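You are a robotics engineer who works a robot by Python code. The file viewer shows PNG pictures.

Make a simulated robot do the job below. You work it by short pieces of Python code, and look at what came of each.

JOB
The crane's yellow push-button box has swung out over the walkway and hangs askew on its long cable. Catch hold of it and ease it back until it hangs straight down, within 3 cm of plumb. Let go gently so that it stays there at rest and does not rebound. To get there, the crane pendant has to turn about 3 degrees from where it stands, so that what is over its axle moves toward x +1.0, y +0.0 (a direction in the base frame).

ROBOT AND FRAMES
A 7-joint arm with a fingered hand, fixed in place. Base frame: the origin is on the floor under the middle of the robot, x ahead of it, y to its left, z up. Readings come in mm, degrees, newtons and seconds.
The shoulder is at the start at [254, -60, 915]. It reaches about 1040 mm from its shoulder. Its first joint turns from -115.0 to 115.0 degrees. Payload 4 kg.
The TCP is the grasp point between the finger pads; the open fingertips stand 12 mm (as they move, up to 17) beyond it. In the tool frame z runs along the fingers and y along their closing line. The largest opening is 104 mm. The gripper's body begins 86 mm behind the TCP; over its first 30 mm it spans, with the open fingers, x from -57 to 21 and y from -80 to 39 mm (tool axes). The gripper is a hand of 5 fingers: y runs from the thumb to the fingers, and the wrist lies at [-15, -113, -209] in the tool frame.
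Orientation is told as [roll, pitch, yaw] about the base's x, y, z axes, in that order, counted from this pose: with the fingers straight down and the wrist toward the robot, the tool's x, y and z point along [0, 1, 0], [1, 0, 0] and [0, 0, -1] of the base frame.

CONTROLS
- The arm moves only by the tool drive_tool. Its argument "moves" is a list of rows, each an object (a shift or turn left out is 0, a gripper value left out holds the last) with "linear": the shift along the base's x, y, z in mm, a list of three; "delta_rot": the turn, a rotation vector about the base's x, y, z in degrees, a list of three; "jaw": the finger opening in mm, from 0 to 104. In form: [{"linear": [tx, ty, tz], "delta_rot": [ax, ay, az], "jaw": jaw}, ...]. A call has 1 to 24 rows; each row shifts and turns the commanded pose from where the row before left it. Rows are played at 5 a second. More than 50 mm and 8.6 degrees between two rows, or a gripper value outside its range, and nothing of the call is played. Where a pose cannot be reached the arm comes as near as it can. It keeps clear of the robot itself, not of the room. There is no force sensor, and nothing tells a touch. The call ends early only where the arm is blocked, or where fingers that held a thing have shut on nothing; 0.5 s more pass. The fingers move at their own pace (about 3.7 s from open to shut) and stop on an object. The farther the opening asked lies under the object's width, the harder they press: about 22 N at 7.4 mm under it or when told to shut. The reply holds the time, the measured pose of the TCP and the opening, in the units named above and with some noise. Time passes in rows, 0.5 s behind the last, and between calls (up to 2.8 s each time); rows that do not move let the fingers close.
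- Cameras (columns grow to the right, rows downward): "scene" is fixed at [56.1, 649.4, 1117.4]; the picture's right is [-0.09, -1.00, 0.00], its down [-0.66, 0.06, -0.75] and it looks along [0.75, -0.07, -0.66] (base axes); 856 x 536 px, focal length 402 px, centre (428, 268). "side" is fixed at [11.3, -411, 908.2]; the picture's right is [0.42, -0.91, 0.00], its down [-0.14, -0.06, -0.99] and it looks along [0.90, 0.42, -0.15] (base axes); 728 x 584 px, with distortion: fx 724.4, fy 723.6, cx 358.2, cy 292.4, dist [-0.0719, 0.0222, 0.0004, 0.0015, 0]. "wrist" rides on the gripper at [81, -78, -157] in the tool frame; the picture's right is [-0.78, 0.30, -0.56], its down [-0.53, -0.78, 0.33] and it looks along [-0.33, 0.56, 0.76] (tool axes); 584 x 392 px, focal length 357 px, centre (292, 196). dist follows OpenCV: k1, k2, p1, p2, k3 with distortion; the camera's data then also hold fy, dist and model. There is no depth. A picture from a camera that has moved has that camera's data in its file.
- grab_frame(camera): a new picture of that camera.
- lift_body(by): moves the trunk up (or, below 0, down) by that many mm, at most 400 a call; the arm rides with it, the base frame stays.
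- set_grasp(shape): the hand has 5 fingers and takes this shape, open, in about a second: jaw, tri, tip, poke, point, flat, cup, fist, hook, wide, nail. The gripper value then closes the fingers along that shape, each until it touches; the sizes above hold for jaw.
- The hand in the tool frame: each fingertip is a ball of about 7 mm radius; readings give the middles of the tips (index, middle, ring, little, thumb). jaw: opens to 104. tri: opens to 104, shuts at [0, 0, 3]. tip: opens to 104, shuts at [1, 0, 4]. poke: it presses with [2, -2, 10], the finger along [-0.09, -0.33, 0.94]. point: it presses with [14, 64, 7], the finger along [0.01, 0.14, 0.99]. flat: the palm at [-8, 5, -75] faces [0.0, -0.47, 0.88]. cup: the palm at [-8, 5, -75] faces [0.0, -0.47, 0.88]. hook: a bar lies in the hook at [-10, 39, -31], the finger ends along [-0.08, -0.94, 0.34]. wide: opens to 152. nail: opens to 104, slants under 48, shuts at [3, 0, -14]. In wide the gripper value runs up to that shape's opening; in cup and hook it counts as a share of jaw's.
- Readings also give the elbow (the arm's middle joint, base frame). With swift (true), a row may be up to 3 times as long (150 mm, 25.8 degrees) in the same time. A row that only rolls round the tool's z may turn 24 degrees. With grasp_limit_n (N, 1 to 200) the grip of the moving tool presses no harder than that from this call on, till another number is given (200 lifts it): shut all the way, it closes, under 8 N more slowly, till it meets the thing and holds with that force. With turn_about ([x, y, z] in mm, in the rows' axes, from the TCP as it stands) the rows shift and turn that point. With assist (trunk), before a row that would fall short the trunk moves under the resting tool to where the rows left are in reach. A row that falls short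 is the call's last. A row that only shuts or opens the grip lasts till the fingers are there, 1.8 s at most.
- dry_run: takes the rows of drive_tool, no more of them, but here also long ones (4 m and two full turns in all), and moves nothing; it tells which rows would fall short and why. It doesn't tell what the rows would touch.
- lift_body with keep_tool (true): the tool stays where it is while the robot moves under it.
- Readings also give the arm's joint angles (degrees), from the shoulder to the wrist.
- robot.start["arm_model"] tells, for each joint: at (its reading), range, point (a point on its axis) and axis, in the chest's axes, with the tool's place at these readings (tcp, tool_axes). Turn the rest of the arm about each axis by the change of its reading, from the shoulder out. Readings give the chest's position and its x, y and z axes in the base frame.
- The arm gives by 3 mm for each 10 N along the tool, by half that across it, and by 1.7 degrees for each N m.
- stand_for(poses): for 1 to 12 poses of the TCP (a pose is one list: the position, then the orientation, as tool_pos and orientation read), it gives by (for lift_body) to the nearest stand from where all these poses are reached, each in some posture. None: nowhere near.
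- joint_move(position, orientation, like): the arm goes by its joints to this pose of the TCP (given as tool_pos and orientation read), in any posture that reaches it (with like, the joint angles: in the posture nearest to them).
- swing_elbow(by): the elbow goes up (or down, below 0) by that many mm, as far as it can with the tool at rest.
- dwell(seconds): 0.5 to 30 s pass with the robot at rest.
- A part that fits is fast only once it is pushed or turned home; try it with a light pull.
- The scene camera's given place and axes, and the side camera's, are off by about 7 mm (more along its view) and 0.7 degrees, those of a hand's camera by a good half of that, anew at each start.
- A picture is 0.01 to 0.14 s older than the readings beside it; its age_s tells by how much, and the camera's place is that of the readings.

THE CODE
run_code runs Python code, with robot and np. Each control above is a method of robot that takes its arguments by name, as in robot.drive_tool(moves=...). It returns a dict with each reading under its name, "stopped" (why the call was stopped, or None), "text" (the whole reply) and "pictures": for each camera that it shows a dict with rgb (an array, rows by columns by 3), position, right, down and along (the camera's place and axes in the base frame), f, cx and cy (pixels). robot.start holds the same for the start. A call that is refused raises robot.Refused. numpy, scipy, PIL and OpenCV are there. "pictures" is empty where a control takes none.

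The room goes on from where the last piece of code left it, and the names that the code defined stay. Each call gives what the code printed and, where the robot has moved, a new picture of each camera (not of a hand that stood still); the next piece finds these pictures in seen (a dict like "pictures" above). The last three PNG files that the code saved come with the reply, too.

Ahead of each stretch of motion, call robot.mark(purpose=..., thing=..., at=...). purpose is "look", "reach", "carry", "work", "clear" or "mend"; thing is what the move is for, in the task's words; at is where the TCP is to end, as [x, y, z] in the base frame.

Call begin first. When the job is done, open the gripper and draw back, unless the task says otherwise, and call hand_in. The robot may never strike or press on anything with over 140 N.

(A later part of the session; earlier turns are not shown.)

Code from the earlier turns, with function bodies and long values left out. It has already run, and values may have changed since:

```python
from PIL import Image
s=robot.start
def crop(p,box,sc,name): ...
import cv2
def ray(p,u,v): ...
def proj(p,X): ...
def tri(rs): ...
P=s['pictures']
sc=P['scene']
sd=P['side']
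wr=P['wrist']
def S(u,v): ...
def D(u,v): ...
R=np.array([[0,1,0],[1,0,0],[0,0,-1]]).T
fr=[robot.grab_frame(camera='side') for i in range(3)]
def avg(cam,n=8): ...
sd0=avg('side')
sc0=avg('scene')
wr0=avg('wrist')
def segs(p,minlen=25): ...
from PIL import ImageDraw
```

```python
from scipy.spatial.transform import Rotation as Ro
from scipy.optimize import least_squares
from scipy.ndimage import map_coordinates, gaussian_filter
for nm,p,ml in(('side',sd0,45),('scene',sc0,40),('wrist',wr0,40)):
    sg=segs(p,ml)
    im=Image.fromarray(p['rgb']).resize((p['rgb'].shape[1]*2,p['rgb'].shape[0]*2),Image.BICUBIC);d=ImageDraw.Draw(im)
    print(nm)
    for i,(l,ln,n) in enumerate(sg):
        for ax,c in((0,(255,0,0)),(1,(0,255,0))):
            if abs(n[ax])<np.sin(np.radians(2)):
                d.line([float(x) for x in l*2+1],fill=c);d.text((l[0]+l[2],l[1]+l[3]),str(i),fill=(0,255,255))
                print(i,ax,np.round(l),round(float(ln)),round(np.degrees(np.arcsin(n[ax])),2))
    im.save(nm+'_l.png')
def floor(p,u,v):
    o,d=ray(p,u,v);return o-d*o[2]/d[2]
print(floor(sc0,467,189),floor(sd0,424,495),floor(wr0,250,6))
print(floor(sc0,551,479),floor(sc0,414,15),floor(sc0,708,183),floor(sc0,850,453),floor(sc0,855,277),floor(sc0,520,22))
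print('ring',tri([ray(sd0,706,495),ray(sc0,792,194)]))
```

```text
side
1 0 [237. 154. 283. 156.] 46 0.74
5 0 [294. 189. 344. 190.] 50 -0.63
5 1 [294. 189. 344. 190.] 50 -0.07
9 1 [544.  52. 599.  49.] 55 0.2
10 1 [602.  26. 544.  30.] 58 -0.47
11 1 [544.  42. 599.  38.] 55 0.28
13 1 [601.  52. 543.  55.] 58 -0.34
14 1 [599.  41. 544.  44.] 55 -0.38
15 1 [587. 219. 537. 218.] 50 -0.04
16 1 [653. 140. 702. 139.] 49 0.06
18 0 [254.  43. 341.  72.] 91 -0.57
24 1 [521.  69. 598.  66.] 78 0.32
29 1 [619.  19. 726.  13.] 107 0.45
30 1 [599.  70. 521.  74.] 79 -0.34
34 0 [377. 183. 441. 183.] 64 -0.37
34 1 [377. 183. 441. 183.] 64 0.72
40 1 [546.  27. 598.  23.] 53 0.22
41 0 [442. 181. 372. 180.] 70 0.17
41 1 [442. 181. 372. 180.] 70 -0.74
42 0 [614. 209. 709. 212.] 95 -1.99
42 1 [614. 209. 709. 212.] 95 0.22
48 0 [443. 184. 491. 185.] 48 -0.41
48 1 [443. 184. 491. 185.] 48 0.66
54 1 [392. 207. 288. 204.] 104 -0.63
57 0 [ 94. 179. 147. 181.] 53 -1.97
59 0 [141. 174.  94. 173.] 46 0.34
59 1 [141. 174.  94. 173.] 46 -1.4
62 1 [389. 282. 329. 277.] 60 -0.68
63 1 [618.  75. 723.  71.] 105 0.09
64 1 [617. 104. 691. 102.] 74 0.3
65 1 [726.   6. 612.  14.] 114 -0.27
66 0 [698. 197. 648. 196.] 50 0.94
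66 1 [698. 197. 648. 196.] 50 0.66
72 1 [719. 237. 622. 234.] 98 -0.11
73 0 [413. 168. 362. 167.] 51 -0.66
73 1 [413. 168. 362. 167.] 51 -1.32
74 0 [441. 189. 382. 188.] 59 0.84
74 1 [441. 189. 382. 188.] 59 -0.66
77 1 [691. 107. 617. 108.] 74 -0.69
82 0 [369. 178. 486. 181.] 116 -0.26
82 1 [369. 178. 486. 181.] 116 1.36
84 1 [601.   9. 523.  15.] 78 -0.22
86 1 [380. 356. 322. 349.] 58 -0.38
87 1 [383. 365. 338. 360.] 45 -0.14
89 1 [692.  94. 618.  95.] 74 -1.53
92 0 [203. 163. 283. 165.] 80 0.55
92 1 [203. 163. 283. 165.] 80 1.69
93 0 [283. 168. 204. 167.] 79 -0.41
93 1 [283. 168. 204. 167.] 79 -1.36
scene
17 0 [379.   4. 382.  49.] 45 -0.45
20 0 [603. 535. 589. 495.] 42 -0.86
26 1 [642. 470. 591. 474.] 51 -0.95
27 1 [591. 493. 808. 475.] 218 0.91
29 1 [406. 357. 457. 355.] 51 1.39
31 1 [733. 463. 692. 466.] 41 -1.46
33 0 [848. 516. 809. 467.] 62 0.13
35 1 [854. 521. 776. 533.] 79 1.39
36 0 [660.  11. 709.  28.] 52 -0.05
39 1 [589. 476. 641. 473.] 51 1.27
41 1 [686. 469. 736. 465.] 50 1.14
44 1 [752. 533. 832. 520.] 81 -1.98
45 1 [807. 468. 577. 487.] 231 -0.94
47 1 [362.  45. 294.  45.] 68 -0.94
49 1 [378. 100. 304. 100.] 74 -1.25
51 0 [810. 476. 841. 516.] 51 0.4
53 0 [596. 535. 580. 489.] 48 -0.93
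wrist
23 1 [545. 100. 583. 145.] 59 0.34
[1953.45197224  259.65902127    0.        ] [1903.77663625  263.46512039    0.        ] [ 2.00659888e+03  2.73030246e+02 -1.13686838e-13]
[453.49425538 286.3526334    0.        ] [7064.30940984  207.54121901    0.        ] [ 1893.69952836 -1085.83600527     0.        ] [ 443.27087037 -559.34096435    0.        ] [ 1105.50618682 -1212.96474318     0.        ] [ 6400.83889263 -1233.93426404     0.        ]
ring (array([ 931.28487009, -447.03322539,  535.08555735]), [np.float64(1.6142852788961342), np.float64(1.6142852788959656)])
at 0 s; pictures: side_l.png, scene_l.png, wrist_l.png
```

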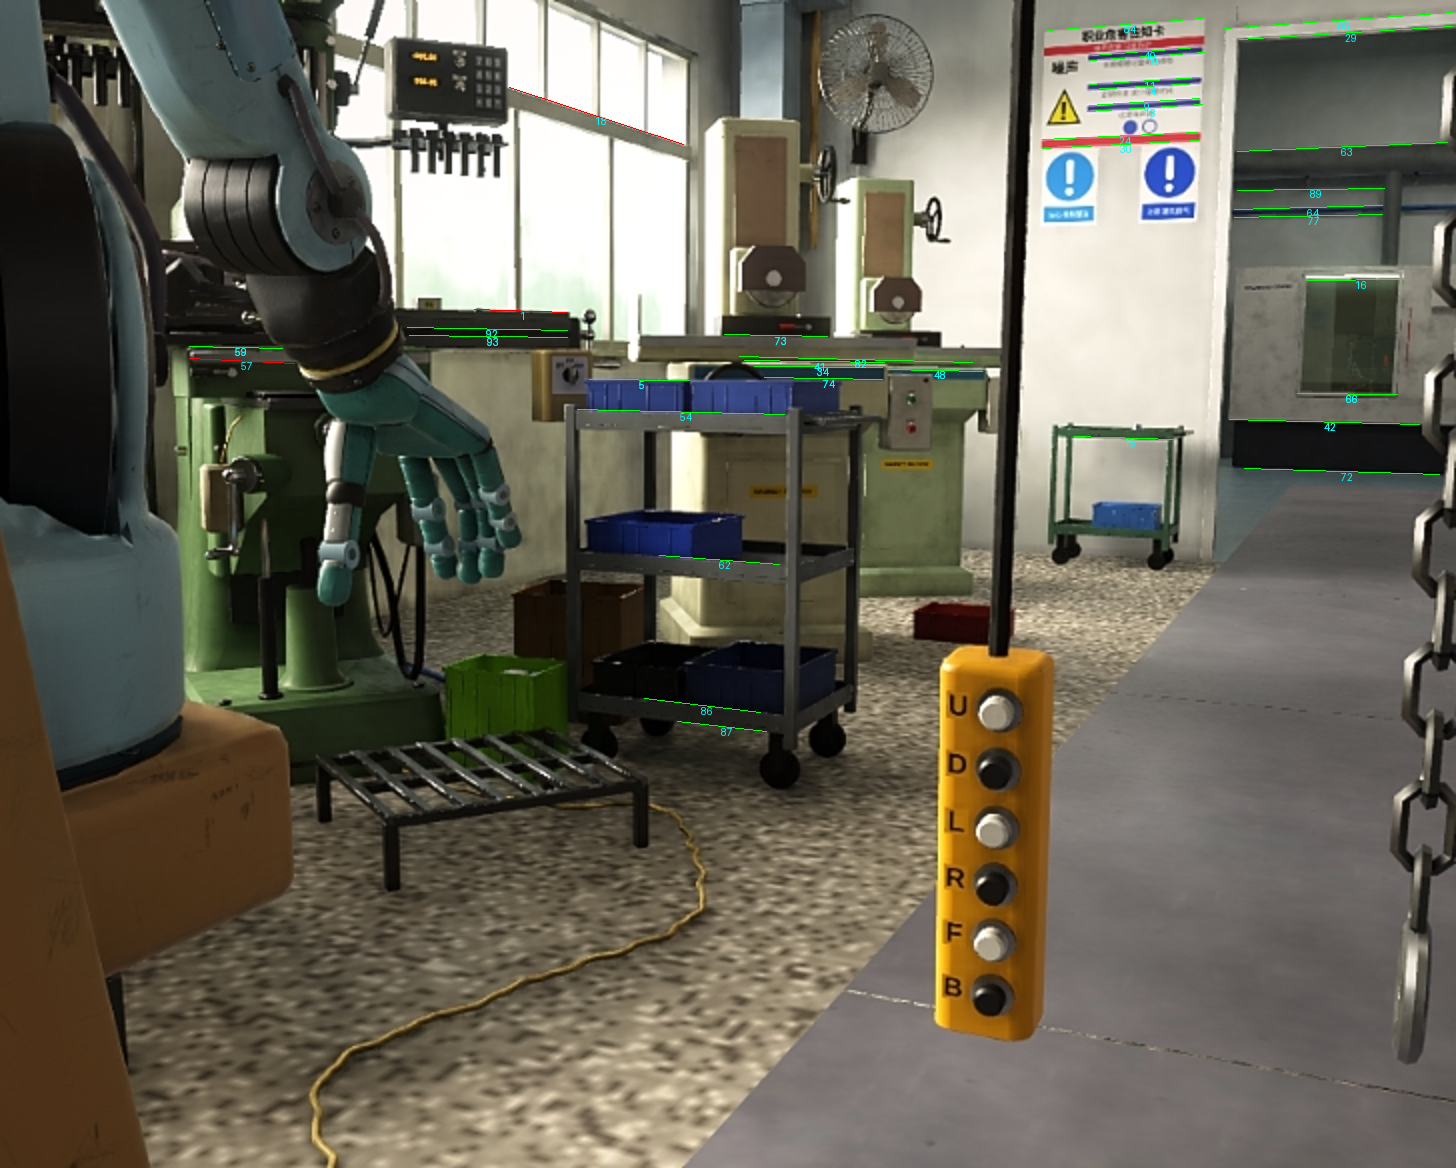

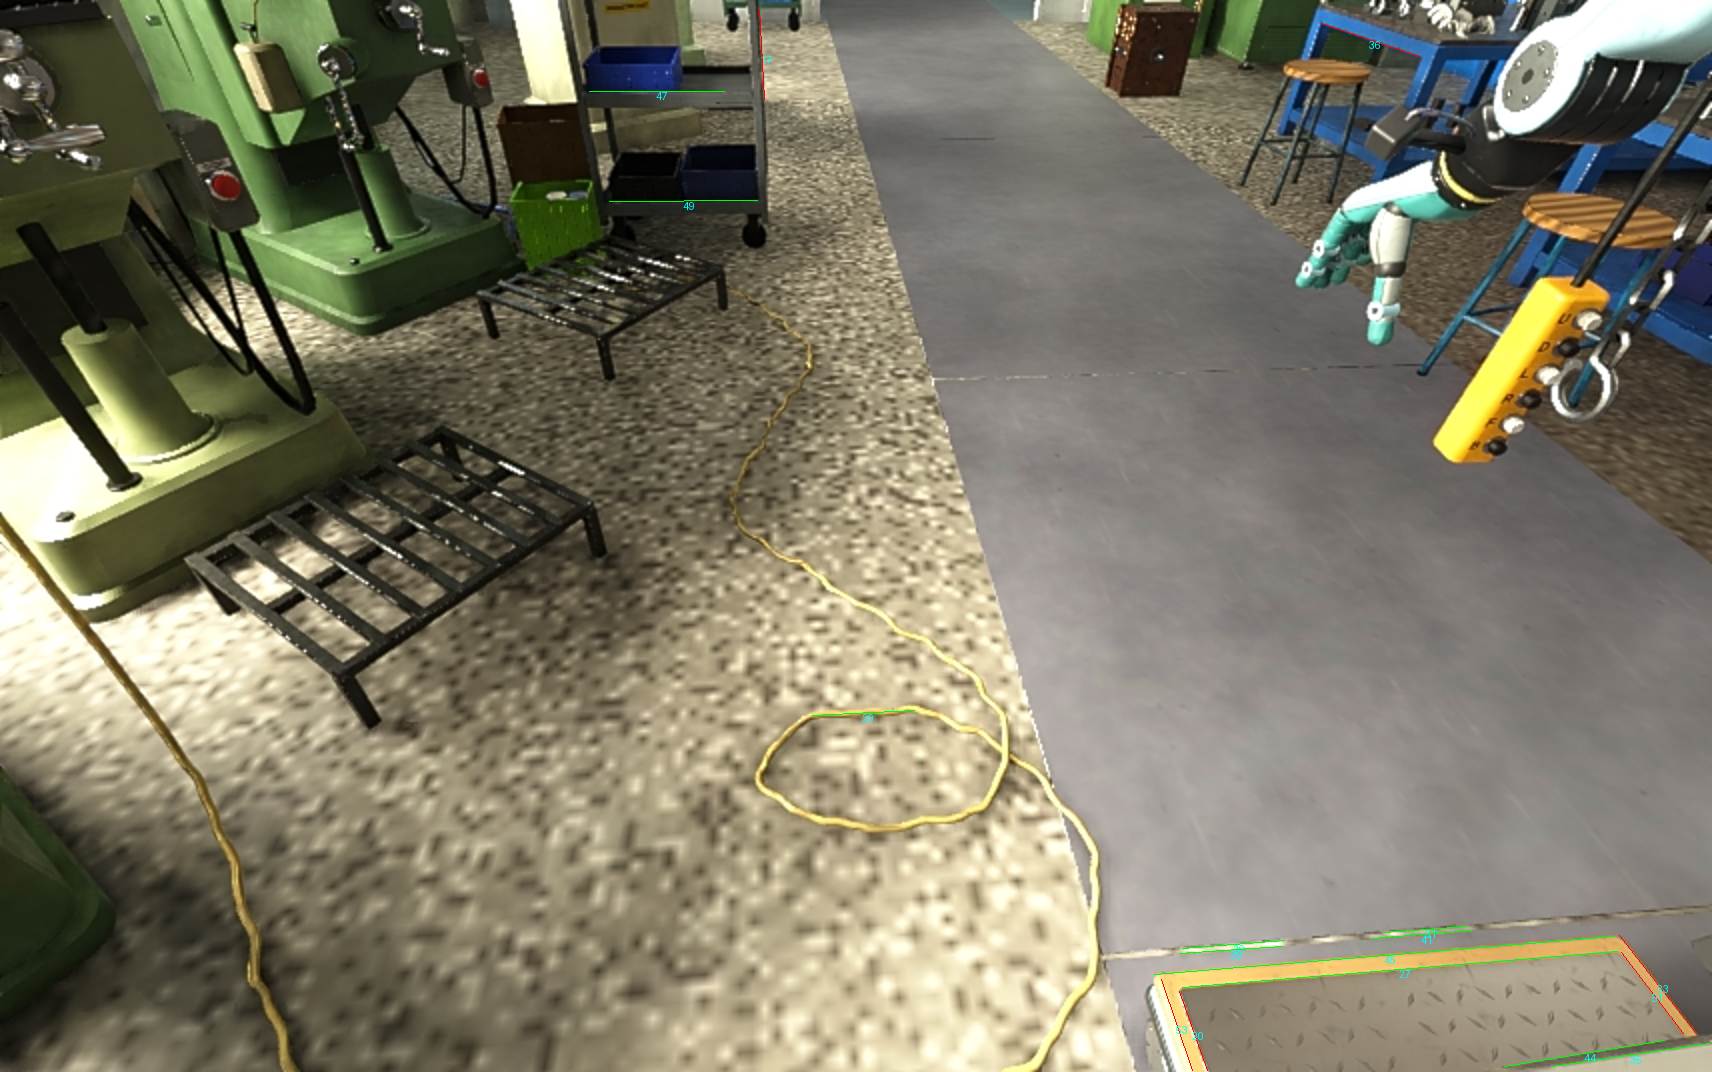

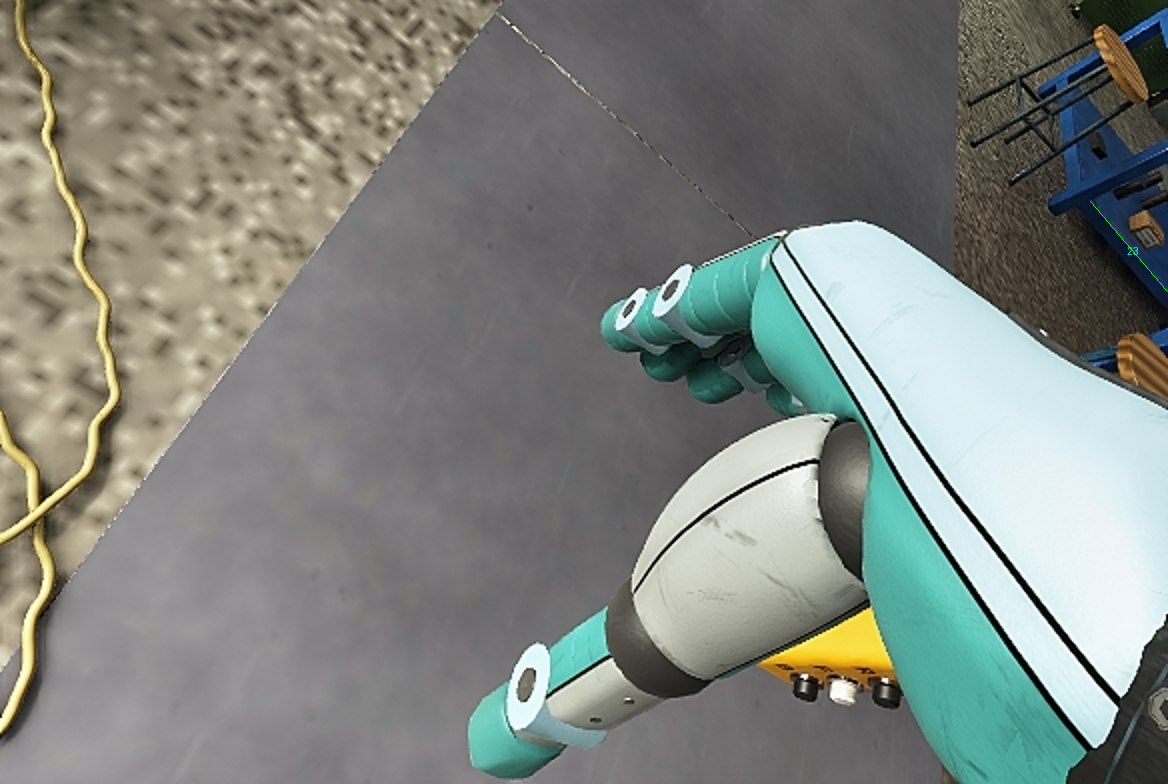

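```python
def edge_pts(F,a,b,w=5,step=4,mode='grad',sign=0,along=2):
    a=np.array(a,float);b=np.array(b,float);L=np.linalg.norm(b-a);t=(b-a)/L;n=np.array([-t[1],t[0]])
    o=np.arange(-w,w+.01,.1);out=[]
    for s_ in np.arange(0,L,step):
        pr=0
        for k in np.arange(-along,along+.1,1):
            c=a+t*(s_+k);q=c[None]+o[:,None]*n[None]
            pr=pr+map_coordinates(F,[q[:,1],q[:,0]],order=1,mode='nearest')
        pr=gaussian_filter(pr,7,mode='nearest')
        g=np.gradient(pr) if mode=='grad' else pr
        if mode=='grad': g=np.abs(g) if sign==0 else g*sign
        elif sign<0: g=-g
        out.append(a+t*s_+o[np.argmax(g)]*n)
    return np.array(out)
def chroma(p):
    f=p['rgbf'];return (f[...,2]-f[...,0])/(f.sum(2)+10)
def gray(p): return p['rgbf'].mean(2)
cams0={'scene':sc0,'side':sd0,'wrist':wr0}
FL=[('scene','yL',edge_pts(chroma(sc0),(416,22),(549,472),step=10,along=5)),
    ('scene','yR',edge_pts(chroma(sc0),(520,22),(645,117),step=10,along=5)),
    ('scene','yR',edge_pts(chroma(sc0),(775,216),(850,273),step=10,along=5)),
    ('scene','x1',edge_pts(gray(sc0),(556,478),(850,453),step=10,along=5,mode='ridge',w=3)),
    ('scene','x2',edge_pts(np.abs(gray(sc0)-gaussian_filter(gray(sc0),4)),(475,189),(700,183),step=10,along=5,mode='ridge',w=3)),
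    ('side','yL',edge_pts(chroma(sd0),(346,580),(462,453),step=10,along=5)),
    ('side','yL',edge_pts(chroma(sd0),(534,369),(604,287),step=10,along=5)),
    ('side','x2',edge_pts(gray(sd0),(430,496),(462,502),step=10,along=5,mode='ridge',w=3)),
    ('side','x2',edge_pts(gray(sd0),(530,515),(722,550),step=10,along=5,mode='ridge',w=3)),
    ('wrist','yL',edge_pts(chroma(wr0),(245,10),(36,285),step=10,along=5)),
    ('wrist','yR',edge_pts(chroma(wr0),(479,6),(477,130),step=10,along=5)),
    ('wrist','x2',edge_pts(gray(wr0),(256,12),(370,112),step=10,along=5,mode='ridge',w=3))]
sgs=segs(sd0,25);sgc=segs(sc0,18)
VL=[('side',sgs[i][0],2) for i in (5,16,21,34,48,52,53,57,64,70,74,76,83,87,131,155,184,219,248,18,38,41,46,114,118)]
VL+=[('scene',sgc[i][0],2) for i in (3,4,5,39,51,53,54,67,84,104,107,117,130,147,293)]
sg2=segs(sd0,45)
VL+=[('side',sg2[i][0],1) for i in (29,65,84,24,30,42,72,63)]+[('side',sg2[18][0],0)]
sg3=segs(sc0,40)
VL+=[('scene',sg3[i][0],1) for i in (27,45)]
R0=np.array([[0,1,0],[1,0,0],[0,0,-1.]]).T
def Rof(r): return Ro.from_euler('xyz',r['orientation'],degrees=True).as_matrix()@R0
def tips(r): return np.array(r['tool_pos'])+np.array(r['fingertips'])@Rof(r).T
T=tips(s)
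def c5(u,v):return(140+u/5-.4,160+v/5-.4)
def c6(u,v):return(630+u/6-.42,70+v/6-.42)
KP=[('side',T[0],c5(411,618)),('side',T[1],c5(472,629)),('side',T[2],c5(528,615)),('side',T[3],c5(574,541)),('side',T[4],c5(135,677)),
    ('scene',T[0],c6(130,423)),('scene',T[1],c6(182,423)),('scene',T[2],c6(233,412)),('scene',T[4],c6(356,588))]
def corr(p,x):
    q=dict(p);M=Ro.from_rotvec(np.radians(x[:3])).as_matrix()
    for k in('right','down','along'):q[k]=M@p[k]
    q['position']=p['position']+x[3:6];return q
CP=[[('scene',(690+a[0]/4-.375,a[1]/4-.375)),('side',(440+b[0]/4-.375,290+b[1]/4-.375))]+([('wrist',(360+c[0]/6-.42,280+c[1]/6-.42))] if c else []) for a,b,c in
    [((393,568),(237,150),None),((425,640),(228,265),None),((383,696),(226,385),None),((343,752),(223,503),None),((305,802),(221,617),(503,428)),((270,852),(218,730),(370,421)),((236,896),(216,842),(257,412))]]
def res(x,show=False):
    C={k:corr(cams0[k],x[6*i:6*i+6]) for i,k in enumerate(cams0)}
    r=[]
    for i,k in enumerate(cams0):
        f=.6 if k=='wrist' else 1
        r+=list(x[6*i:6*i+3]/(.5*f))+list(x[6*i+3:6*i+6]/(6*f))
    Y=Ro.from_euler('z',x[22],degrees=True).as_matrix();r.append(x[22]/.3)
    val=dict(yL=x[18],yR=x[19],x1=x[20],x2=x[21])
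    for k,nm,pts in FL:
        p=C[k];P0=Y@(np.array([0,val[nm],0]) if nm[0]=='y' else np.array([val[nm],0,0]));d=Y[:,0] if nm[0]=='y' else Y[:,1]
        n=np.cross(P0-p['position'],d);n/=np.linalg.norm(n)
        e=[ray(p,*q)[1]@n*p['f'] for q in pts];r+=[a/.7 for a in e]
        if show:print(k,nm,np.round(np.median(e),2),np.round(np.std(e),2))
    for k,l,ax in VL:
        p=C[k];a=ray(p,l[0],l[1])[1];b=ray(p,l[2],l[3])[1];n=np.cross(a,Y[:,ax]);n/=np.linalg.norm(n)
        r.append(b@n*p['f']/.25)
    if show:print(np.round(np.array(r[-len(VL):])*.25,2))
    for k,X,uv in KP:
        e=proj(C[k],X)-uv;r+=list(e/1.)
        if show:print(k,np.round(e,1))
    for c in CP:
        X,e=tri([ray(C[k],*uv) for k,uv in c]);r+=[a/1.5 for a in e]
        if show:print(np.round(X,1),np.round(e,1))
    return np.array(r)
x0=np.r_[np.zeros(18),280,-1220,450,1950,0]
sol=least_squares(res,x0,loss='soft_l1',x_scale=np.r_[np.tile([.1]*3+[2]*3,3),5,5,5,5,.1])
xc=sol.x;print(np.round(xc[:18].reshape(3,6),2),xc[18:]);res(xc,True)
print(np.round(np.sqrt(np.diag(np.linalg.inv(sol.jac.T@sol.jac))),2))
```

```text
[[-0.59 -0.11  0.71 -1.32 -5.76 -3.03]
 [-0.17 -0.48 -0.4   7.88  3.32  3.57]
 [-0.18  0.51 -0.24 -1.45 -0.62 -4.87]] [ 2.75607400e+02 -1.22564168e+03  4.60785105e+02  1.96104272e+03
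 -6.93711464e-02]
scene yL 0.02 0.72
scene yR -0.15 0.97
scene yR 0.03 0.06
scene x1 -0.12 1.08
scene x2 0.01 0.35
side yL 0.2 0.52
side yL 0.0 0.19
side x2 -0.09 0.05
side x2 -0.07 1.99
wrist yL -0.04 0.25
wrist yR 0.13 0.21
wrist x2 -0.04 0.98
[-0.01  0.18  0.09 -0.05  0.28  0.13  0.1  -0.11 -0.   -0.31 -0.05 -0.11
  0.13  0.15  0.09  0.05  0.16 -0.26  0.18  0.1   0.03 -0.07  0.11  0.41
 -0.2   0.12 -0.09  0.22  0.05 -0.18  0.27 -0.12  0.2  -0.07  0.05 -0.03
 -0.12 -0.14 -0.03  0.11 -0.33  0.05 -0.02 -0.13  0.16 -0.1  -0.05  0.19
  0.03  0.05  0.05]
side [0.3 0.7]
side [-0.2 -0. ]
side [-0.4  0.2]
side [-0.4  1. ]
side [ 0.3 -0.1]
scene [ 0.6 -0.1]
scene [-0.1 -0. ]
scene [ 0.4 -0.5]
scene [-0.3 -1. ]
[ 832.7 -213.1  752.4] [0.5 0.5]
[ 797.9 -220.1  726.7] [0.6 0.6]
[ 800.7 -220.2  691.6] [0.8 0.8]
[ 802.4 -220.1  656. ] [0.2 0.2]
[ 805.9 -220.2  621.1] [0.3 0.5 0.5]
[ 807.2 -220.1  585.6] [0.4 0.2 0.3]
[ 809.8 -220.4  550.8] [0.4 0.5 0.3]
[0.09 0.06 0.19 3.32 3.54 1.76 0.04 0.05 0.2  3.93 3.53 1.1  0.15 0.1
 0.2  2.46 2.38 2.81 3.24 5.71 2.6  3.07 0.19]
at 0 s; pictures: none, as the robot has not moved
```

```python
def C_(k,p): return corr(p,xc[6*list(cams0).index(k):][:6])
csd=C_('side',sd0);csc=C_('scene',sc0);cwr=C_('wrist',wr0)
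def yel(p):
    f=p['rgbf'];return f[...,0]-f[...,2]
def plane(p,pts):
    Rr=np.array([ray(p,*q)[1] for q in pts]);keep=np.ones(len(Rr),bool)
    for it in range(4):
        n=np.linalg.svd(Rr[keep])[2][-1];e=Rr@n*p['f'];keep=np.abs(e)<max(2.5*1.48*np.median(np.abs(e)),.15)
    if n[0]<0:n=-n
    return n,e[keep].std(),keep.sum()
def rep(nm,p,pts):
    n,e,k=plane(p,pts)
    th=np.degrees(np.arctan2(n[2],n[0]))  # lean: bottom toward +x positive
    print(nm,'lean',round(th,2),'rms',round(e,2),k,'n',np.round(n,4));return n
top=np.array([832.7,-213.1,752.4]);th=np.radians(3.5);ax=np.array([np.sin(th),0,-np.cos(th)]);mid=top+120*ax
for nm,p,F,a,b in[('side L',csd,yel(csd),(469.8,340),(467.3,505)),('side R',csd,yel(csd),(526.5,338),(520.8,505)),('scene back',csc,yel(csc),(767,141),(718.5,217))]:
    n=rep(nm,p,edge_pts(F,a,b,w=3,step=2,along=1));print('  offset',(mid-p['position'])@n)
n1=rep('cable side L',csd,edge_pts(gray(csd),(507,3),(495.5,295),w=3,step=3,along=1));n2=rep('cable side R',csd,edge_pts(gray(csd),(517,3),(505,295),w=3,step=3,along=1))
n3=rep('cable scene',csc,edge_pts(gray(csc),(792,135),(853,41),w=3,step=2,along=1,mode='ridge',sign=-1))
d=np.cross(n1+n2,n3);print(d/d[2],np.degrees(d/d[2]))
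def Rg(pitch,yaw=0):
    c,s_=np.cos(np.radians(pitch)),np.sin(np.radians(pitch))
    return Ro.from_euler('z',yaw,degrees=True).as_matrix()@np.array([[s_,0,c],[0,-1,0],[c,0,-s_]]).T
for pit in(0,15,30,45):
    R1=Rg(pit);g=np.array([840,-213,690.]);pre=g-100*R1[:,2]
    rv=Ro.from_matrix(R1@Rof(s).T).as_rotvec(degrees=True)
    r=robot.dry_run(moves=[dict(linear=list(pre-s['tool_pos']),delta_rot=list(rv)),dict(linear=list(g-pre)),dict(linear=[-200,0,-5],delta_rot=[0,3.5,0]),dict(linear=list(pre-g))])
    print(pit,np.linalg.norm(rv),r['text'])
```

```text
side L lean 3.69 rms 0.31 83 n [ 0.2744 -0.9614  0.0177]
  offset 33.25755297748669
side R lean 3.43 rms 0.07 84 n [ 0.198  -0.9801  0.0119]
  offset -31.493967702894906
scene back lean 4.08 rms 0.12 46 n [0.7307 0.6807 0.0522]
  offset -34.5445469098092
cable side L lean -1.94 rms 0.13 98 n [ 0.238  -0.9712 -0.0081]
cable side R lean -2.19 rms 0.12 96 n [ 0.2247 -0.9744 -0.0086]
cable scene lean -1.4 rms 0.55 46 n [ 0.7406  0.6717 -0.0181]
[ 0.02643879 -0.00227226  1.        ] [ 1.51483086 -0.13019102 57.29577951]
0 119.94228177729302 would fall short: row 1, 2, 3, 4 (row 1: joint 4 at its end (1 is at the shoulder); short by 268.0 mm and 90.0 degrees; the last pose is in reach with the trunk moved by 100.0 mm; with assist the robot looks for a place from which the rows are in reach)
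fingertips at the last pose, as now bent (base frame): [[543.0, -270.0, 691.0], [543.0, -271.0, 674.0], [538.0, -271.0, 657.0], [518.0, -269.0, 644.0], [541.0, -153.0, 685.0]]
15 111.68428801307111 would fall short: row 1, 2, 3, 4 (row 1: joint 4 at its end (1 is at the shoulder); short by 243.0 mm and 78.0 degrees; the last pose is in reach with the trunk moved by 150.0 mm; with assist the robot looks for a place from which the rows are in reach)
fingertips at the last pose, as now bent (base frame): [[548.0, -270.0, 716.0], [543.0, -271.0, 700.0], [534.0, -271.0, 685.0], [511.0, -269.0, 677.0], [545.0, -153.0, 710.0]]
30 104.40006604928618 would fall short: row 1, 3, 4 (row 1: joint 4 at its end (1 is at the shoulder); short by 201.0 mm and 60.0 degrees; the last pose is in reach with the trunk moved by 200.0 mm; with assist the robot looks for a place from which the rows are in reach)
fingertips at the last pose, as now bent (base frame): [[559.0, -270.0, 739.0], [550.0, -271.0, 724.0], [537.0, -271.0, 712.0], [513.0, -269.0, 710.0], [554.0, -153.0, 734.0]]
45 98.33478212484505 would fall short: row 3, 4 (row 3: joint 4 at its end (1 is at the shoulder); short by 61.0 mm and 1.0 degrees; the last pose is in reach with the trunk moved by 250.0 mm; with assist the robot looks for a place from which the rows are in reach)
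fingertips at the last pose, as now bent (base frame): [[575.0, -270.0, 758.0], [563.0, -271.0, 746.0], [548.0, -271.0, 738.0], [524.0, -269.0, 742.0], [570.0, -153.0, 754.0]]
at 0 s; pictures: scene, wrist, side
```

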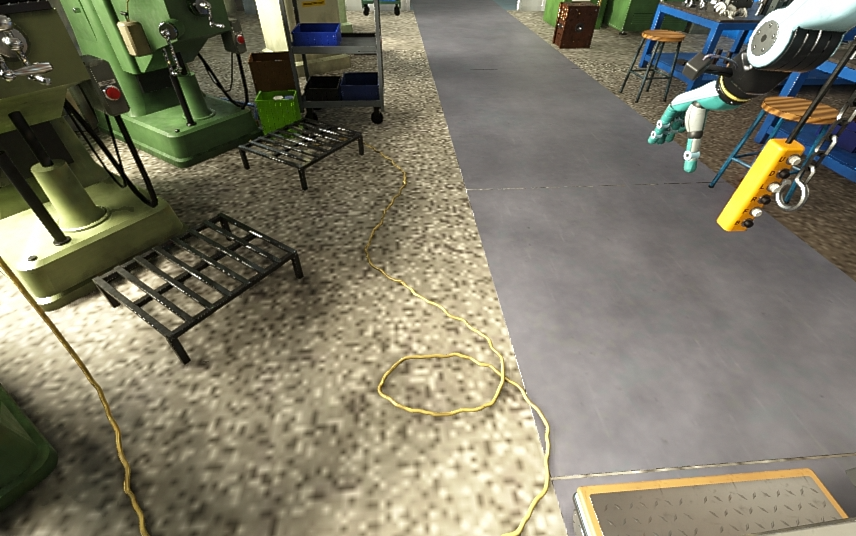

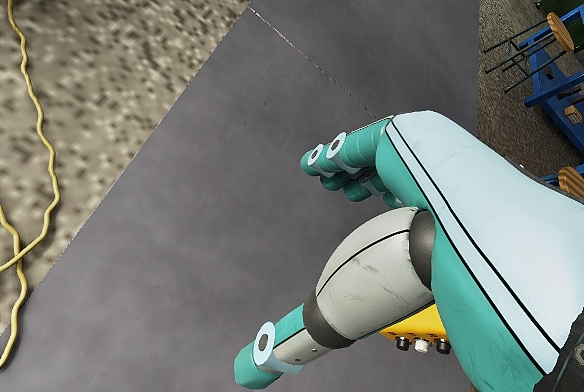

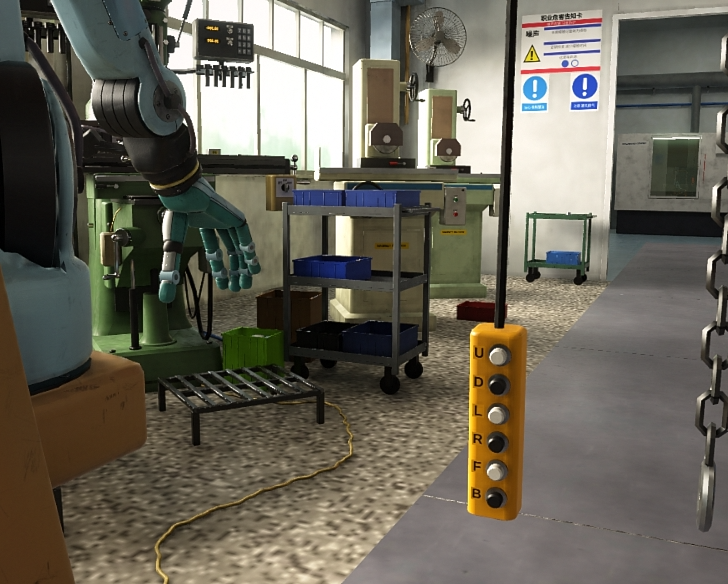

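```python
am=s['arm_model']
def fk(q,dz=0):
    M=np.eye(3);t=np.zeros(3);pts=[]
    for i in range(7):
        a=np.array(am['axis'][i]);a/=np.linalg.norm(a);p=np.array(am['point'][i]);pts.append(M@p+t)
        Ri=Ro.from_rotvec(a*np.radians(q[i]-am['at'][i])).as_matrix()
        t=t+M@(p-Ri@p);M=M@Ri
    ch=np.array(s['chest position'])+[0,0,dz]
    return M@am['tcp']+t+ch,M@np.array(am['tool_axes']).T,np.array(pts)+ch
q=np.array(am['at']);
for j4 in(100,120,131,140,147):
    q2=q.copy();q2[3]=j4;pts=fk(q2)[2];print(j4,np.linalg.norm(pts[5]-pts[1]))
p_,R_,pts=fk(q);print((pts[5]-p_)@R_,(pts[6]-p_)@R_)
def rpy(R): return Ro.from_matrix(R@R0.T).as_euler('xyz',degrees=True)
for pit in(15,30,45,55):
  for z in(700,640,580):
    R1=Rg(pit);g=np.array([838,-213,z*1.]);pre=g-[80,0,-20];e=g+[-190,0,-5];R2=Rg(pit+3.5);out=e+[-75,0,0]
    poses=[list(map(float,np.r_[a,rpy(b)])) for a,b in((pre,R1),(g,R1),(e,R2),(out,R2))]
    print(pit,z,robot.stand_for(poses=poses)['text'].replace('\n',' '), np.round(out+R2@((pts[5]-p_)@R_)))
im=np.clip((sc0['rgbf']/255)**.55*255,0,255).astype(np.uint8)
crop(im,(760,20,856,160),8,'a.png')
```

```text
100 576.773639710834
120 471.2024298094771
131 406.9820730249818
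140 351.771871088189
147 307.45547719195685
[ -15.01313 -113.3909  -209.25825] [ -15.00609  -71.31885 -153.3372 ]
15 700 by: 200.0 [ 370. -100.  747.]
15 640 by: 100.0 [ 370. -100.  687.]
15 580 by: 0.0 [ 370. -100.  627.]
30 700 by: 200.0 [ 390. -100.  798.]
30 640 by: 100.0 [ 390. -100.  738.]
30 580 by: 100.0 [ 390. -100.  678.]
45 700 by: 200.0 [ 423. -100.  842.]
45 640 by: 200.0 [ 423. -100.  782.]
45 580 by: 100.0 [ 423. -100.  722.]
55 700 by: 200.0 [ 451. -100.  866.]
55 640 by: 200.0 [ 451. -100.  806.]
55 580 by: 100.0 [ 451. -100.  746.]
at 0 s; pictures: scene, wrist, side, a.png
```

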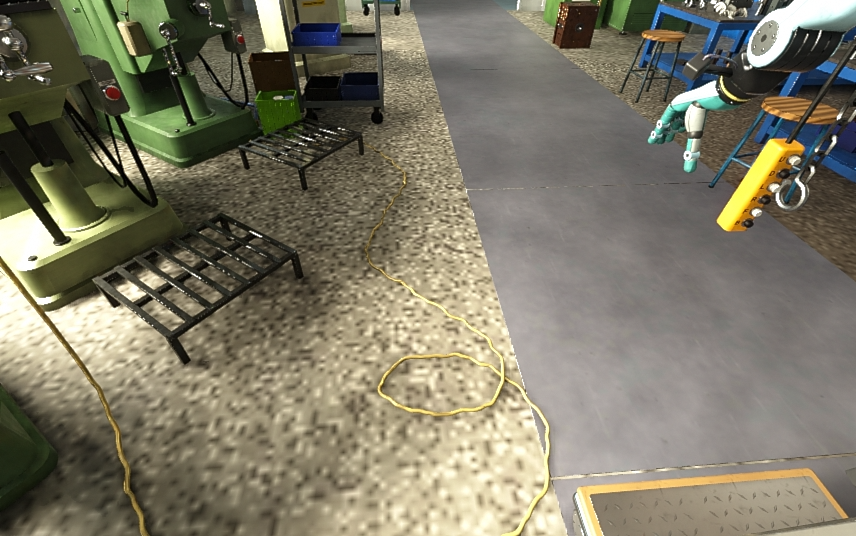

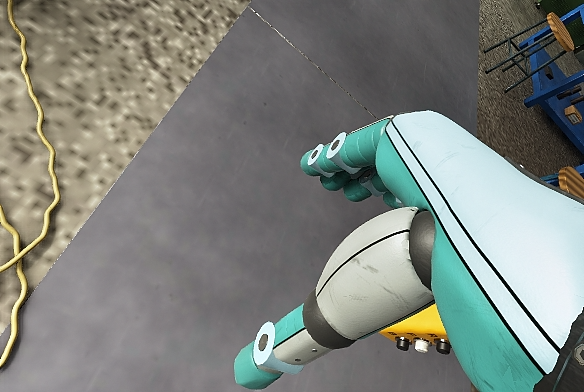

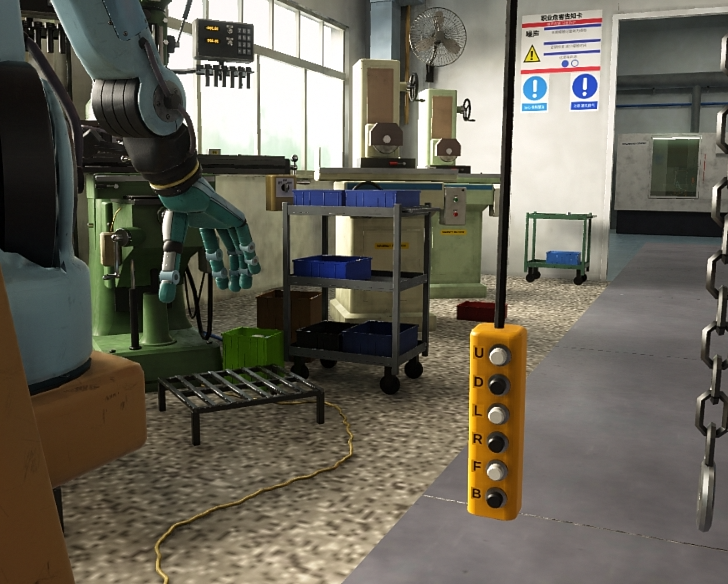

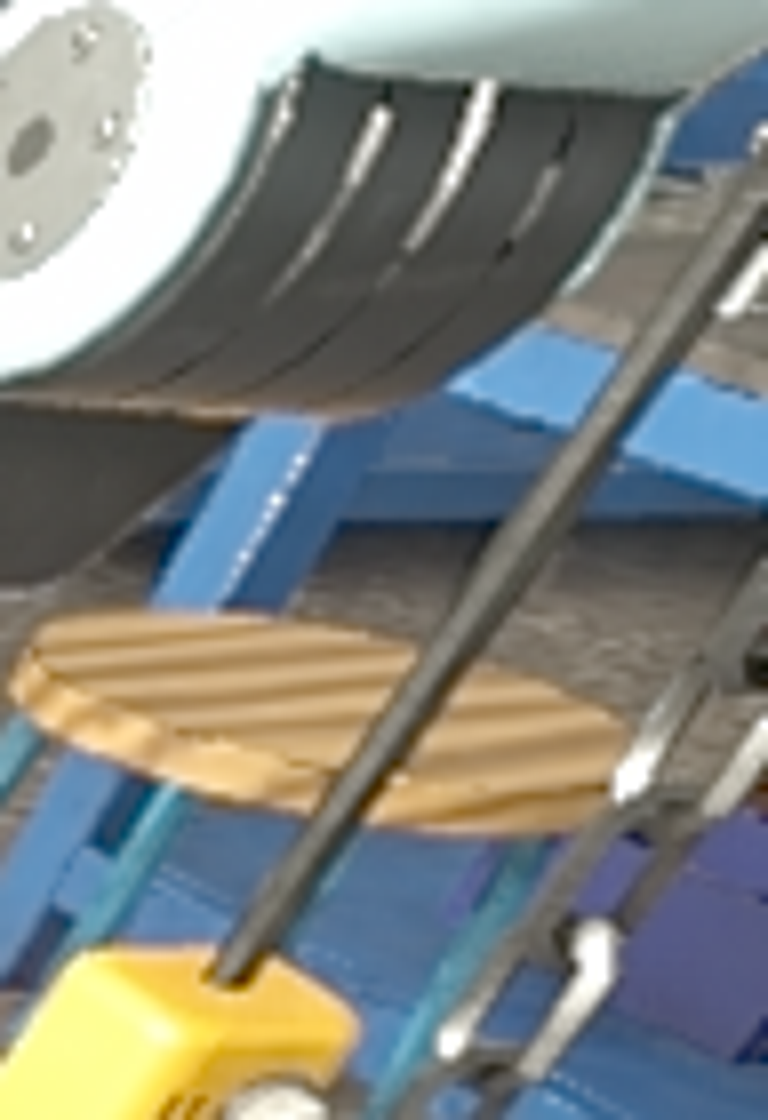

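```python
r=robot.dry_run(moves=[dict(linear=[0,-50,0])]);print({k:v for k,v in r.items() if k!='pictures'})
n3=rep('cable scene',csc,np.array([[788.6,141.1],[855.6,43.3],[822.1,92.2]]))
d=np.cross(n1+n2,n3);print(np.degrees(d/d[2]))
rng=np.array(am['range'])
def jac(q,dz):
    p,R,_=fk(q,dz);J=np.zeros((6,7))
    for i in range(7):
        q2=q.copy();q2[i]+=.01;p2,R2,_=fk(q2,dz)
        J[:3,i]=(p2-p)/.01;J[3:,i]=Ro.from_matrix(R2@R.T).as_rotvec()*300/.01
    return p,R,J
def step(q,P,Rt,dz):
    q=q.copy()
    for it in range(6):
        p,R,J=jac(q,dz);e=np.r_[P-p,Ro.from_matrix(Rt@R.T).as_rotvec()*300]
        if np.linalg.norm(e)<.3:break
        q+=J.T@np.linalg.solve(J@J.T+1e-3*np.eye(6),e)
    return q
def path(q,way,dz0):
    out=[];p,R,_=fk(q,dz0)
    for P,Rt,dz,n in way:
        rv=Ro.from_matrix(Rt@R.T).as_rotvec()
        for k in range(1,n+1):
            f=k/n;q=step(q,p+(P-p)*f,Ro.from_rotvec(rv*f).as_matrix()@R,dz0+(dz-dz0)*f)
        p,R,dz0=P,Rt,dz;out.append(q.copy())
    return out
p0=np.array(s['tool_pos'])
for pit,z,dz in[(30,680,250),(30,680,400),(15,600,0),(45,720,-250),(45,720,-350),(30,710,-350),(30,710,-450),(50,725,-300)]:
    R1=Rg(pit);g=np.array([836,-213,z*1.]);pre=g-80*R1[:,2];e=g+[-170,0,-5];R2=Rg(pit+3.5);out=e-75*R2[:,2]
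    qs=path(np.array(am['at']),[(p0,Rof(s),dz,6),(pre,R1,dz,12),(g,R1,dz,2),(e,R2,dz,4),(out,R2,dz,2)],0)
    print(pit,z,dz)
    for q in qs:
        pts=fk(q,dz)[2];print('   ',np.round(q),'elbow',np.round(pts[3]),np.round(pts[4]),'wrist',np.round(pts[5]))
```

```text
{'stopped': None, 'text': 'every row is in reach\nfingertips at the last pose, as now bent (base frame): [[783.0, 87.0, 787.0], [784.0, 70.0, 786.0], [784.0, 53.0, 790.0], [782.0, 38.0, 809.0], [666.0, 81.0, 788.0]]', 'every row is in reach': '', 'fingertips at the last pose, as now bent (base frame)': [[783.0, 87.0, 787.0], [784.0, 70.0, 786.0], [784.0, 53.0, 790.0], [782.0, 38.0, 809.0], [666.0, 81.0, 788.0]]}
cable scene lean 3.2 rms 0.0 3 n [0.7487 0.6615 0.0418]
[-2.28590023 -1.03400145 57.29577951]
30 680 250
    [-32.  55.  -7. 127.  21. -36.   9.] elbow [ 571.  133. 1375.] [ 608.  140. 1254.] wrist [612. 115. 999.]
    [ 14.  84.   6. 118.  28. -88.  76.] elbow [ 667. -160. 1174.] [ 664. -146. 1048.] wrist [ 578. -100.  812.]
    [ 13.  87.   7. 104.  29. -79.  70.] elbow [ 669. -151. 1146.] [ 688. -140. 1021.] wrist [ 647. -100.  772.]
    [ 15.  93.   3. 123.  26. -98.  81.] elbow [ 661. -168. 1105.] [ 625. -151.  984.] wrist [ 483. -100.  778.]
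    [  16.   93.    2.  134.   25. -108.   87.] elbow [ 658. -178. 1103.] [ 600. -158.  992.] wrist [ 421. -100.  819.]
30 680 400
    [-29.  76.  -3. 113.  21. -45.  10.] elbow [ 624.  141. 1376.] [ 644.  145. 1251.] wrist [612. 115. 999.]
    [ 18. 104.   8.  95.  23. -87.  70.] elbow [ 639. -177. 1177.] [ 644. -160. 1051.] wrist [ 578. -100.  812.]
    [ 16. 108.  10.  78.  25. -76.  64.] elbow [ 630. -160. 1145.] [ 662. -149. 1022.] wrist [ 647. -100.  772.]
    [ 19. 112.   5.  98.  21. -93.  75.] elbow [ 614. -181. 1124.] [ 594. -162. 1000.] wrist [ 483. -100.  778.]
    [  21.  110.    3.  110.   20. -103.   80.] elbow [ 613. -193. 1131.] [ 571. -170. 1014.] wrist [ 421. -100.  819.]
15 600 0
    [-59.  23. -38. 131.  32.  -4.  -5.] elbow [ 375.   95. 1294.] [ 471.  114. 1213.] wrist [612. 115. 999.]
    [  10.   70.    3.  133.   29. -100.   90.] elbow [ 660. -133. 1022.] [ 650. -126.  895.] wrist [ 553. -100.  660.]
    [ 10.  71.   3. 120.  30. -90.  84.] elbow [ 662. -126. 1016.] [ 678. -121.  890.] wrist [ 630. -100.  640.]
    [  12.   79.    1.  141.   28. -111.   96.] elbow [ 668. -145.  961.] [ 623. -135.  843.] wrist [ 463. -100.  647.]
    [  14.   84.   -1.  151.   28. -124.  103.] elbow [ 667. -163.  923.] [ 594. -147.  820.] wrist [ 392. -100.  671.]
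45 720 -250
    [-110.   22. -102.  111.   21.   38.    2.] elbow [ 240.   94. 1063.] [ 365.  111. 1067.] wrist [612. 115. 999.]
    [ -72.   38. -104.  125.   50.   16.   46.] elbow [ 369.  167. 1008.] [467.  87. 998.] wrist [ 621. -100.  914.]
    [-59.  38. -86. 121.  55.   8.  47.] elbow [426. 146. 997.] [526.  73. 970.] wrist [ 677. -100.  857.]
    [ -91.   31. -118.  143.   49.    4.   39.] elbow [ 285.  141. 1040.] [ 378.   64. 1002.] wrist [ 516. -100.  862.]
    [ -99.   40. -137.  143.   44.   18.   36.] elbow [ 241.  189. 1011.] [ 328.   97. 1004.] wrist [ 466. -100.  918.]
45 720 -350
    [-111.   22. -108.   97.   19.   53.    2.] elbow [236.  89. 965.] [ 356.  107. 1001.] wrist [612. 115. 999.]
    [ -74.   39. -115.  113.   40.   31.   53.] elbow [360. 174. 905.] [457.  96. 930.] wrist [ 621. -100.  914.]
    [ -64.   40. -100.  112.   43.   24.   55.] elbow [409. 164. 894.] [510.  88. 902.] wrist [ 677. -100.  857.]
    [ -92.   39. -131.  133.   39.   24.   45.] elbow [277. 189. 911.] [367. 100. 918.] wrist [ 516. -100.  862.]
    [ -97.   43. -144.  130.   35.   35.   42.] elbow [246. 207. 898.] [326. 114. 929.] wrist [ 466. -100.  918.]
30 710 -350
    [-111.   22. -108.   97.   19.   53.    2.] elbow [236.  89. 965.] [ 356.  107. 1001.] wrist [612. 115. 999.]
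    [ -88.   29. -116.  128.   56.    3.   42.] elbow [297. 132. 944.] [402.  62. 933.] wrist [ 578. -100.  842.]
    [-68.  27. -91. 122.  58.  -4.  44.] elbow [362. 104. 944.] [470.  43. 919.] wrist [ 647. -100.  802.]
    [-112.   30. -139.  143.   50.   -2.   40.] elbow [210. 120. 950.] [313.  50. 927.] wrist [ 483. -100.  808.]
    [-115.   40. -153.  143.   46.   12.   37.] elbow [165. 172. 912.] [258.  86. 917.] wrist [ 421. -100.  849.]
30 710 -450
    [-104.   19. -104.   80.   16.   67.    4.] elbow [259.  76. 870.] [365.  97. 936.] wrist [612. 115. 999.]
    [ -84.   36. -125.  115.   44.   22.   54.] elbow [308. 165. 824.] [405.  88. 853.] wrist [ 578. -100.  842.]
    [ -72.   35. -107.  111.   46.   16.   58.] elbow [364. 150. 820.] [467.  79. 837.] wrist [ 647. -100.  802.]
    [-102.   38. -142.  130.   42.   20.   46.] elbow [227. 178. 818.] [319.  94. 840.] wrist [ 483. -100.  808.]
    [-106.   43. -155.  129.   39.   31.   43.] elbow [195. 199. 799.] [273. 109. 841.] wrist [ 421. -100.  849.]
50 725 -300
    [-112.   22. -106.  105.   20.   45.    2.] elbow [ 235.   92. 1013.] [ 359.  110. 1034.] wrist [612. 115. 999.]
    [ -70.   41. -110.  114.   40.   32.   52.] elbow [382. 178. 945.] [479.  98. 964.] wrist [ 639. -100.  937.]
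    [-60.  43. -96. 113.  45.  25.  53.] elbow [429. 168. 930.] [530.  91. 932.] wrist [ 690. -100.  876.]
    [ -87.   39. -124.  135.   39.   23.   43.] elbow [298. 189. 959.] [388. 100. 955.] wrist [ 529. -100.  879.]
    [ -93.   43. -138.  132.   35.   34.   41.] elbow [266. 209. 946.] [348. 115. 968.] wrist [ 485. -100.  940.]
at 0 s; pictures: scene, wrist, side
```

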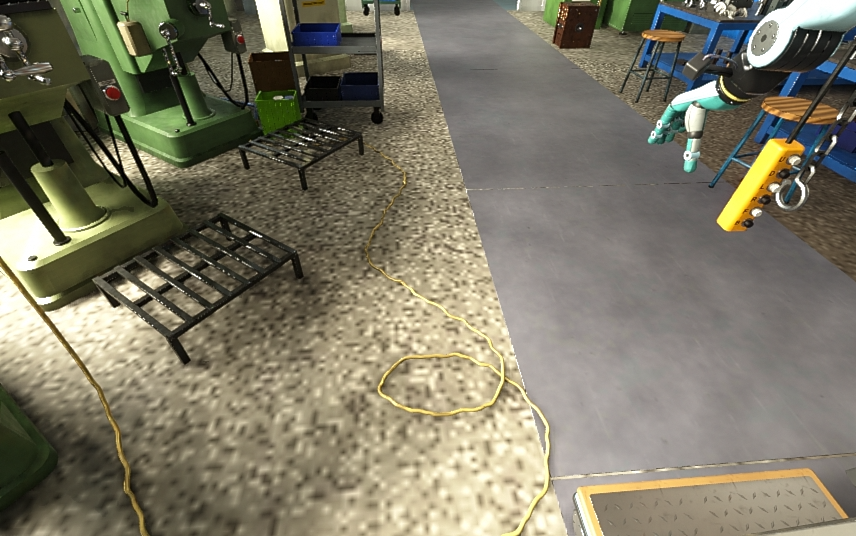

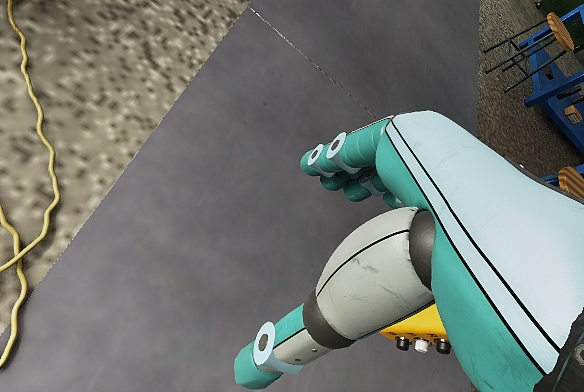

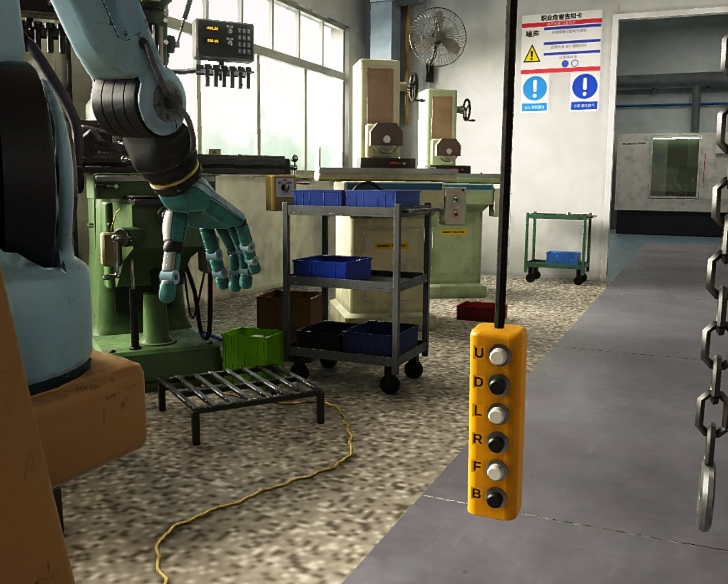

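```python
G=np.array([839.,-213.,724.]);R1=Rg(40)
robot.mark(purpose='reach',thing="the crane's yellow push-button box",at=list(map(float,G)))
r=robot.lift_body(by=-300,keep_tool=True);print(r['text'])
cur=r
pre=G-75*R1[:,2]+[-12,0,-12]
rv=Ro.from_matrix(R1@Rof(cur).T).as_rotvec(degrees=True)
for pull in(150,220):
    d=robot.dry_run(moves=[dict(linear=list(pre-cur['tool_pos']),delta_rot=list(rv)),dict(linear=list(G-pre)),dict(linear=[-pull,0,-5],delta_rot=[0,3.5,0]),dict(linear=list(1.3*(pre-G)))])
    print(pull,d['text'])
```

```text
clock: 2.7
tool_pos: [725.5, 129.7, 790.5]
orientation: [0.0, 0.0, -0.1]
opening: 103.6
shape: jaw
fingertips: [[6.3, 57.9, 3.3], [-11.1, 58.9, 4.2], [-28.0, 58.8, -0.2], [-43.3, 56.9, -19.0], [-0.1, -58.9, 1.6]]
joint angles: [-107.9, 21.0, -93.4, 125.5, 23.8, 21.4, 1.5]
elbow: [272.7, 94.2, 1167.0]
out of reach, approached as far as the arm can: row 1
trunk travel left (down, up): [-301.0, 609.0]
chest position: [280.8, 0.2, 770.4]
chest axes: [[1.0, 0.0, -0.0005], [0.0, 1.0, -0.0001], [0.0005, 0.0001, 1.0]]
150 would fall short: row 3, 4 (row 3: joint 4 at its end (1 is at the shoulder); short by 51.0 mm and 1.0 degrees; the last pose is in reach with the trunk moved by 350.0 mm; with assist the robot looks for a place from which the rows are in reach)
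fingertips at the last pose, as now bent (base frame): [[604.0, -270.0, 768.0], [593.0, -271.0, 755.0], [579.0, -271.0, 746.0], [555.0, -269.0, 748.0], [599.0, -153.0, 764.0]]
220 would fall short: row 3, 4 (row 3: joint 4 at its end (1 is at the shoulder); short by 123.0 mm and 1.0 degrees; the last pose is in reach with the trunk moved by 400.0 mm; with assist the robot looks for a place from which the rows are in reach)
fingertips at the last pose, as now bent (base frame): [[534.0, -270.0, 768.0], [523.0, -271.0, 755.0], [509.0, -271.0, 746.0], [485.0, -269.0, 748.0], [529.0, -153.0, 764.0]]
at 3 s; pictures: scene, wrist, side
```

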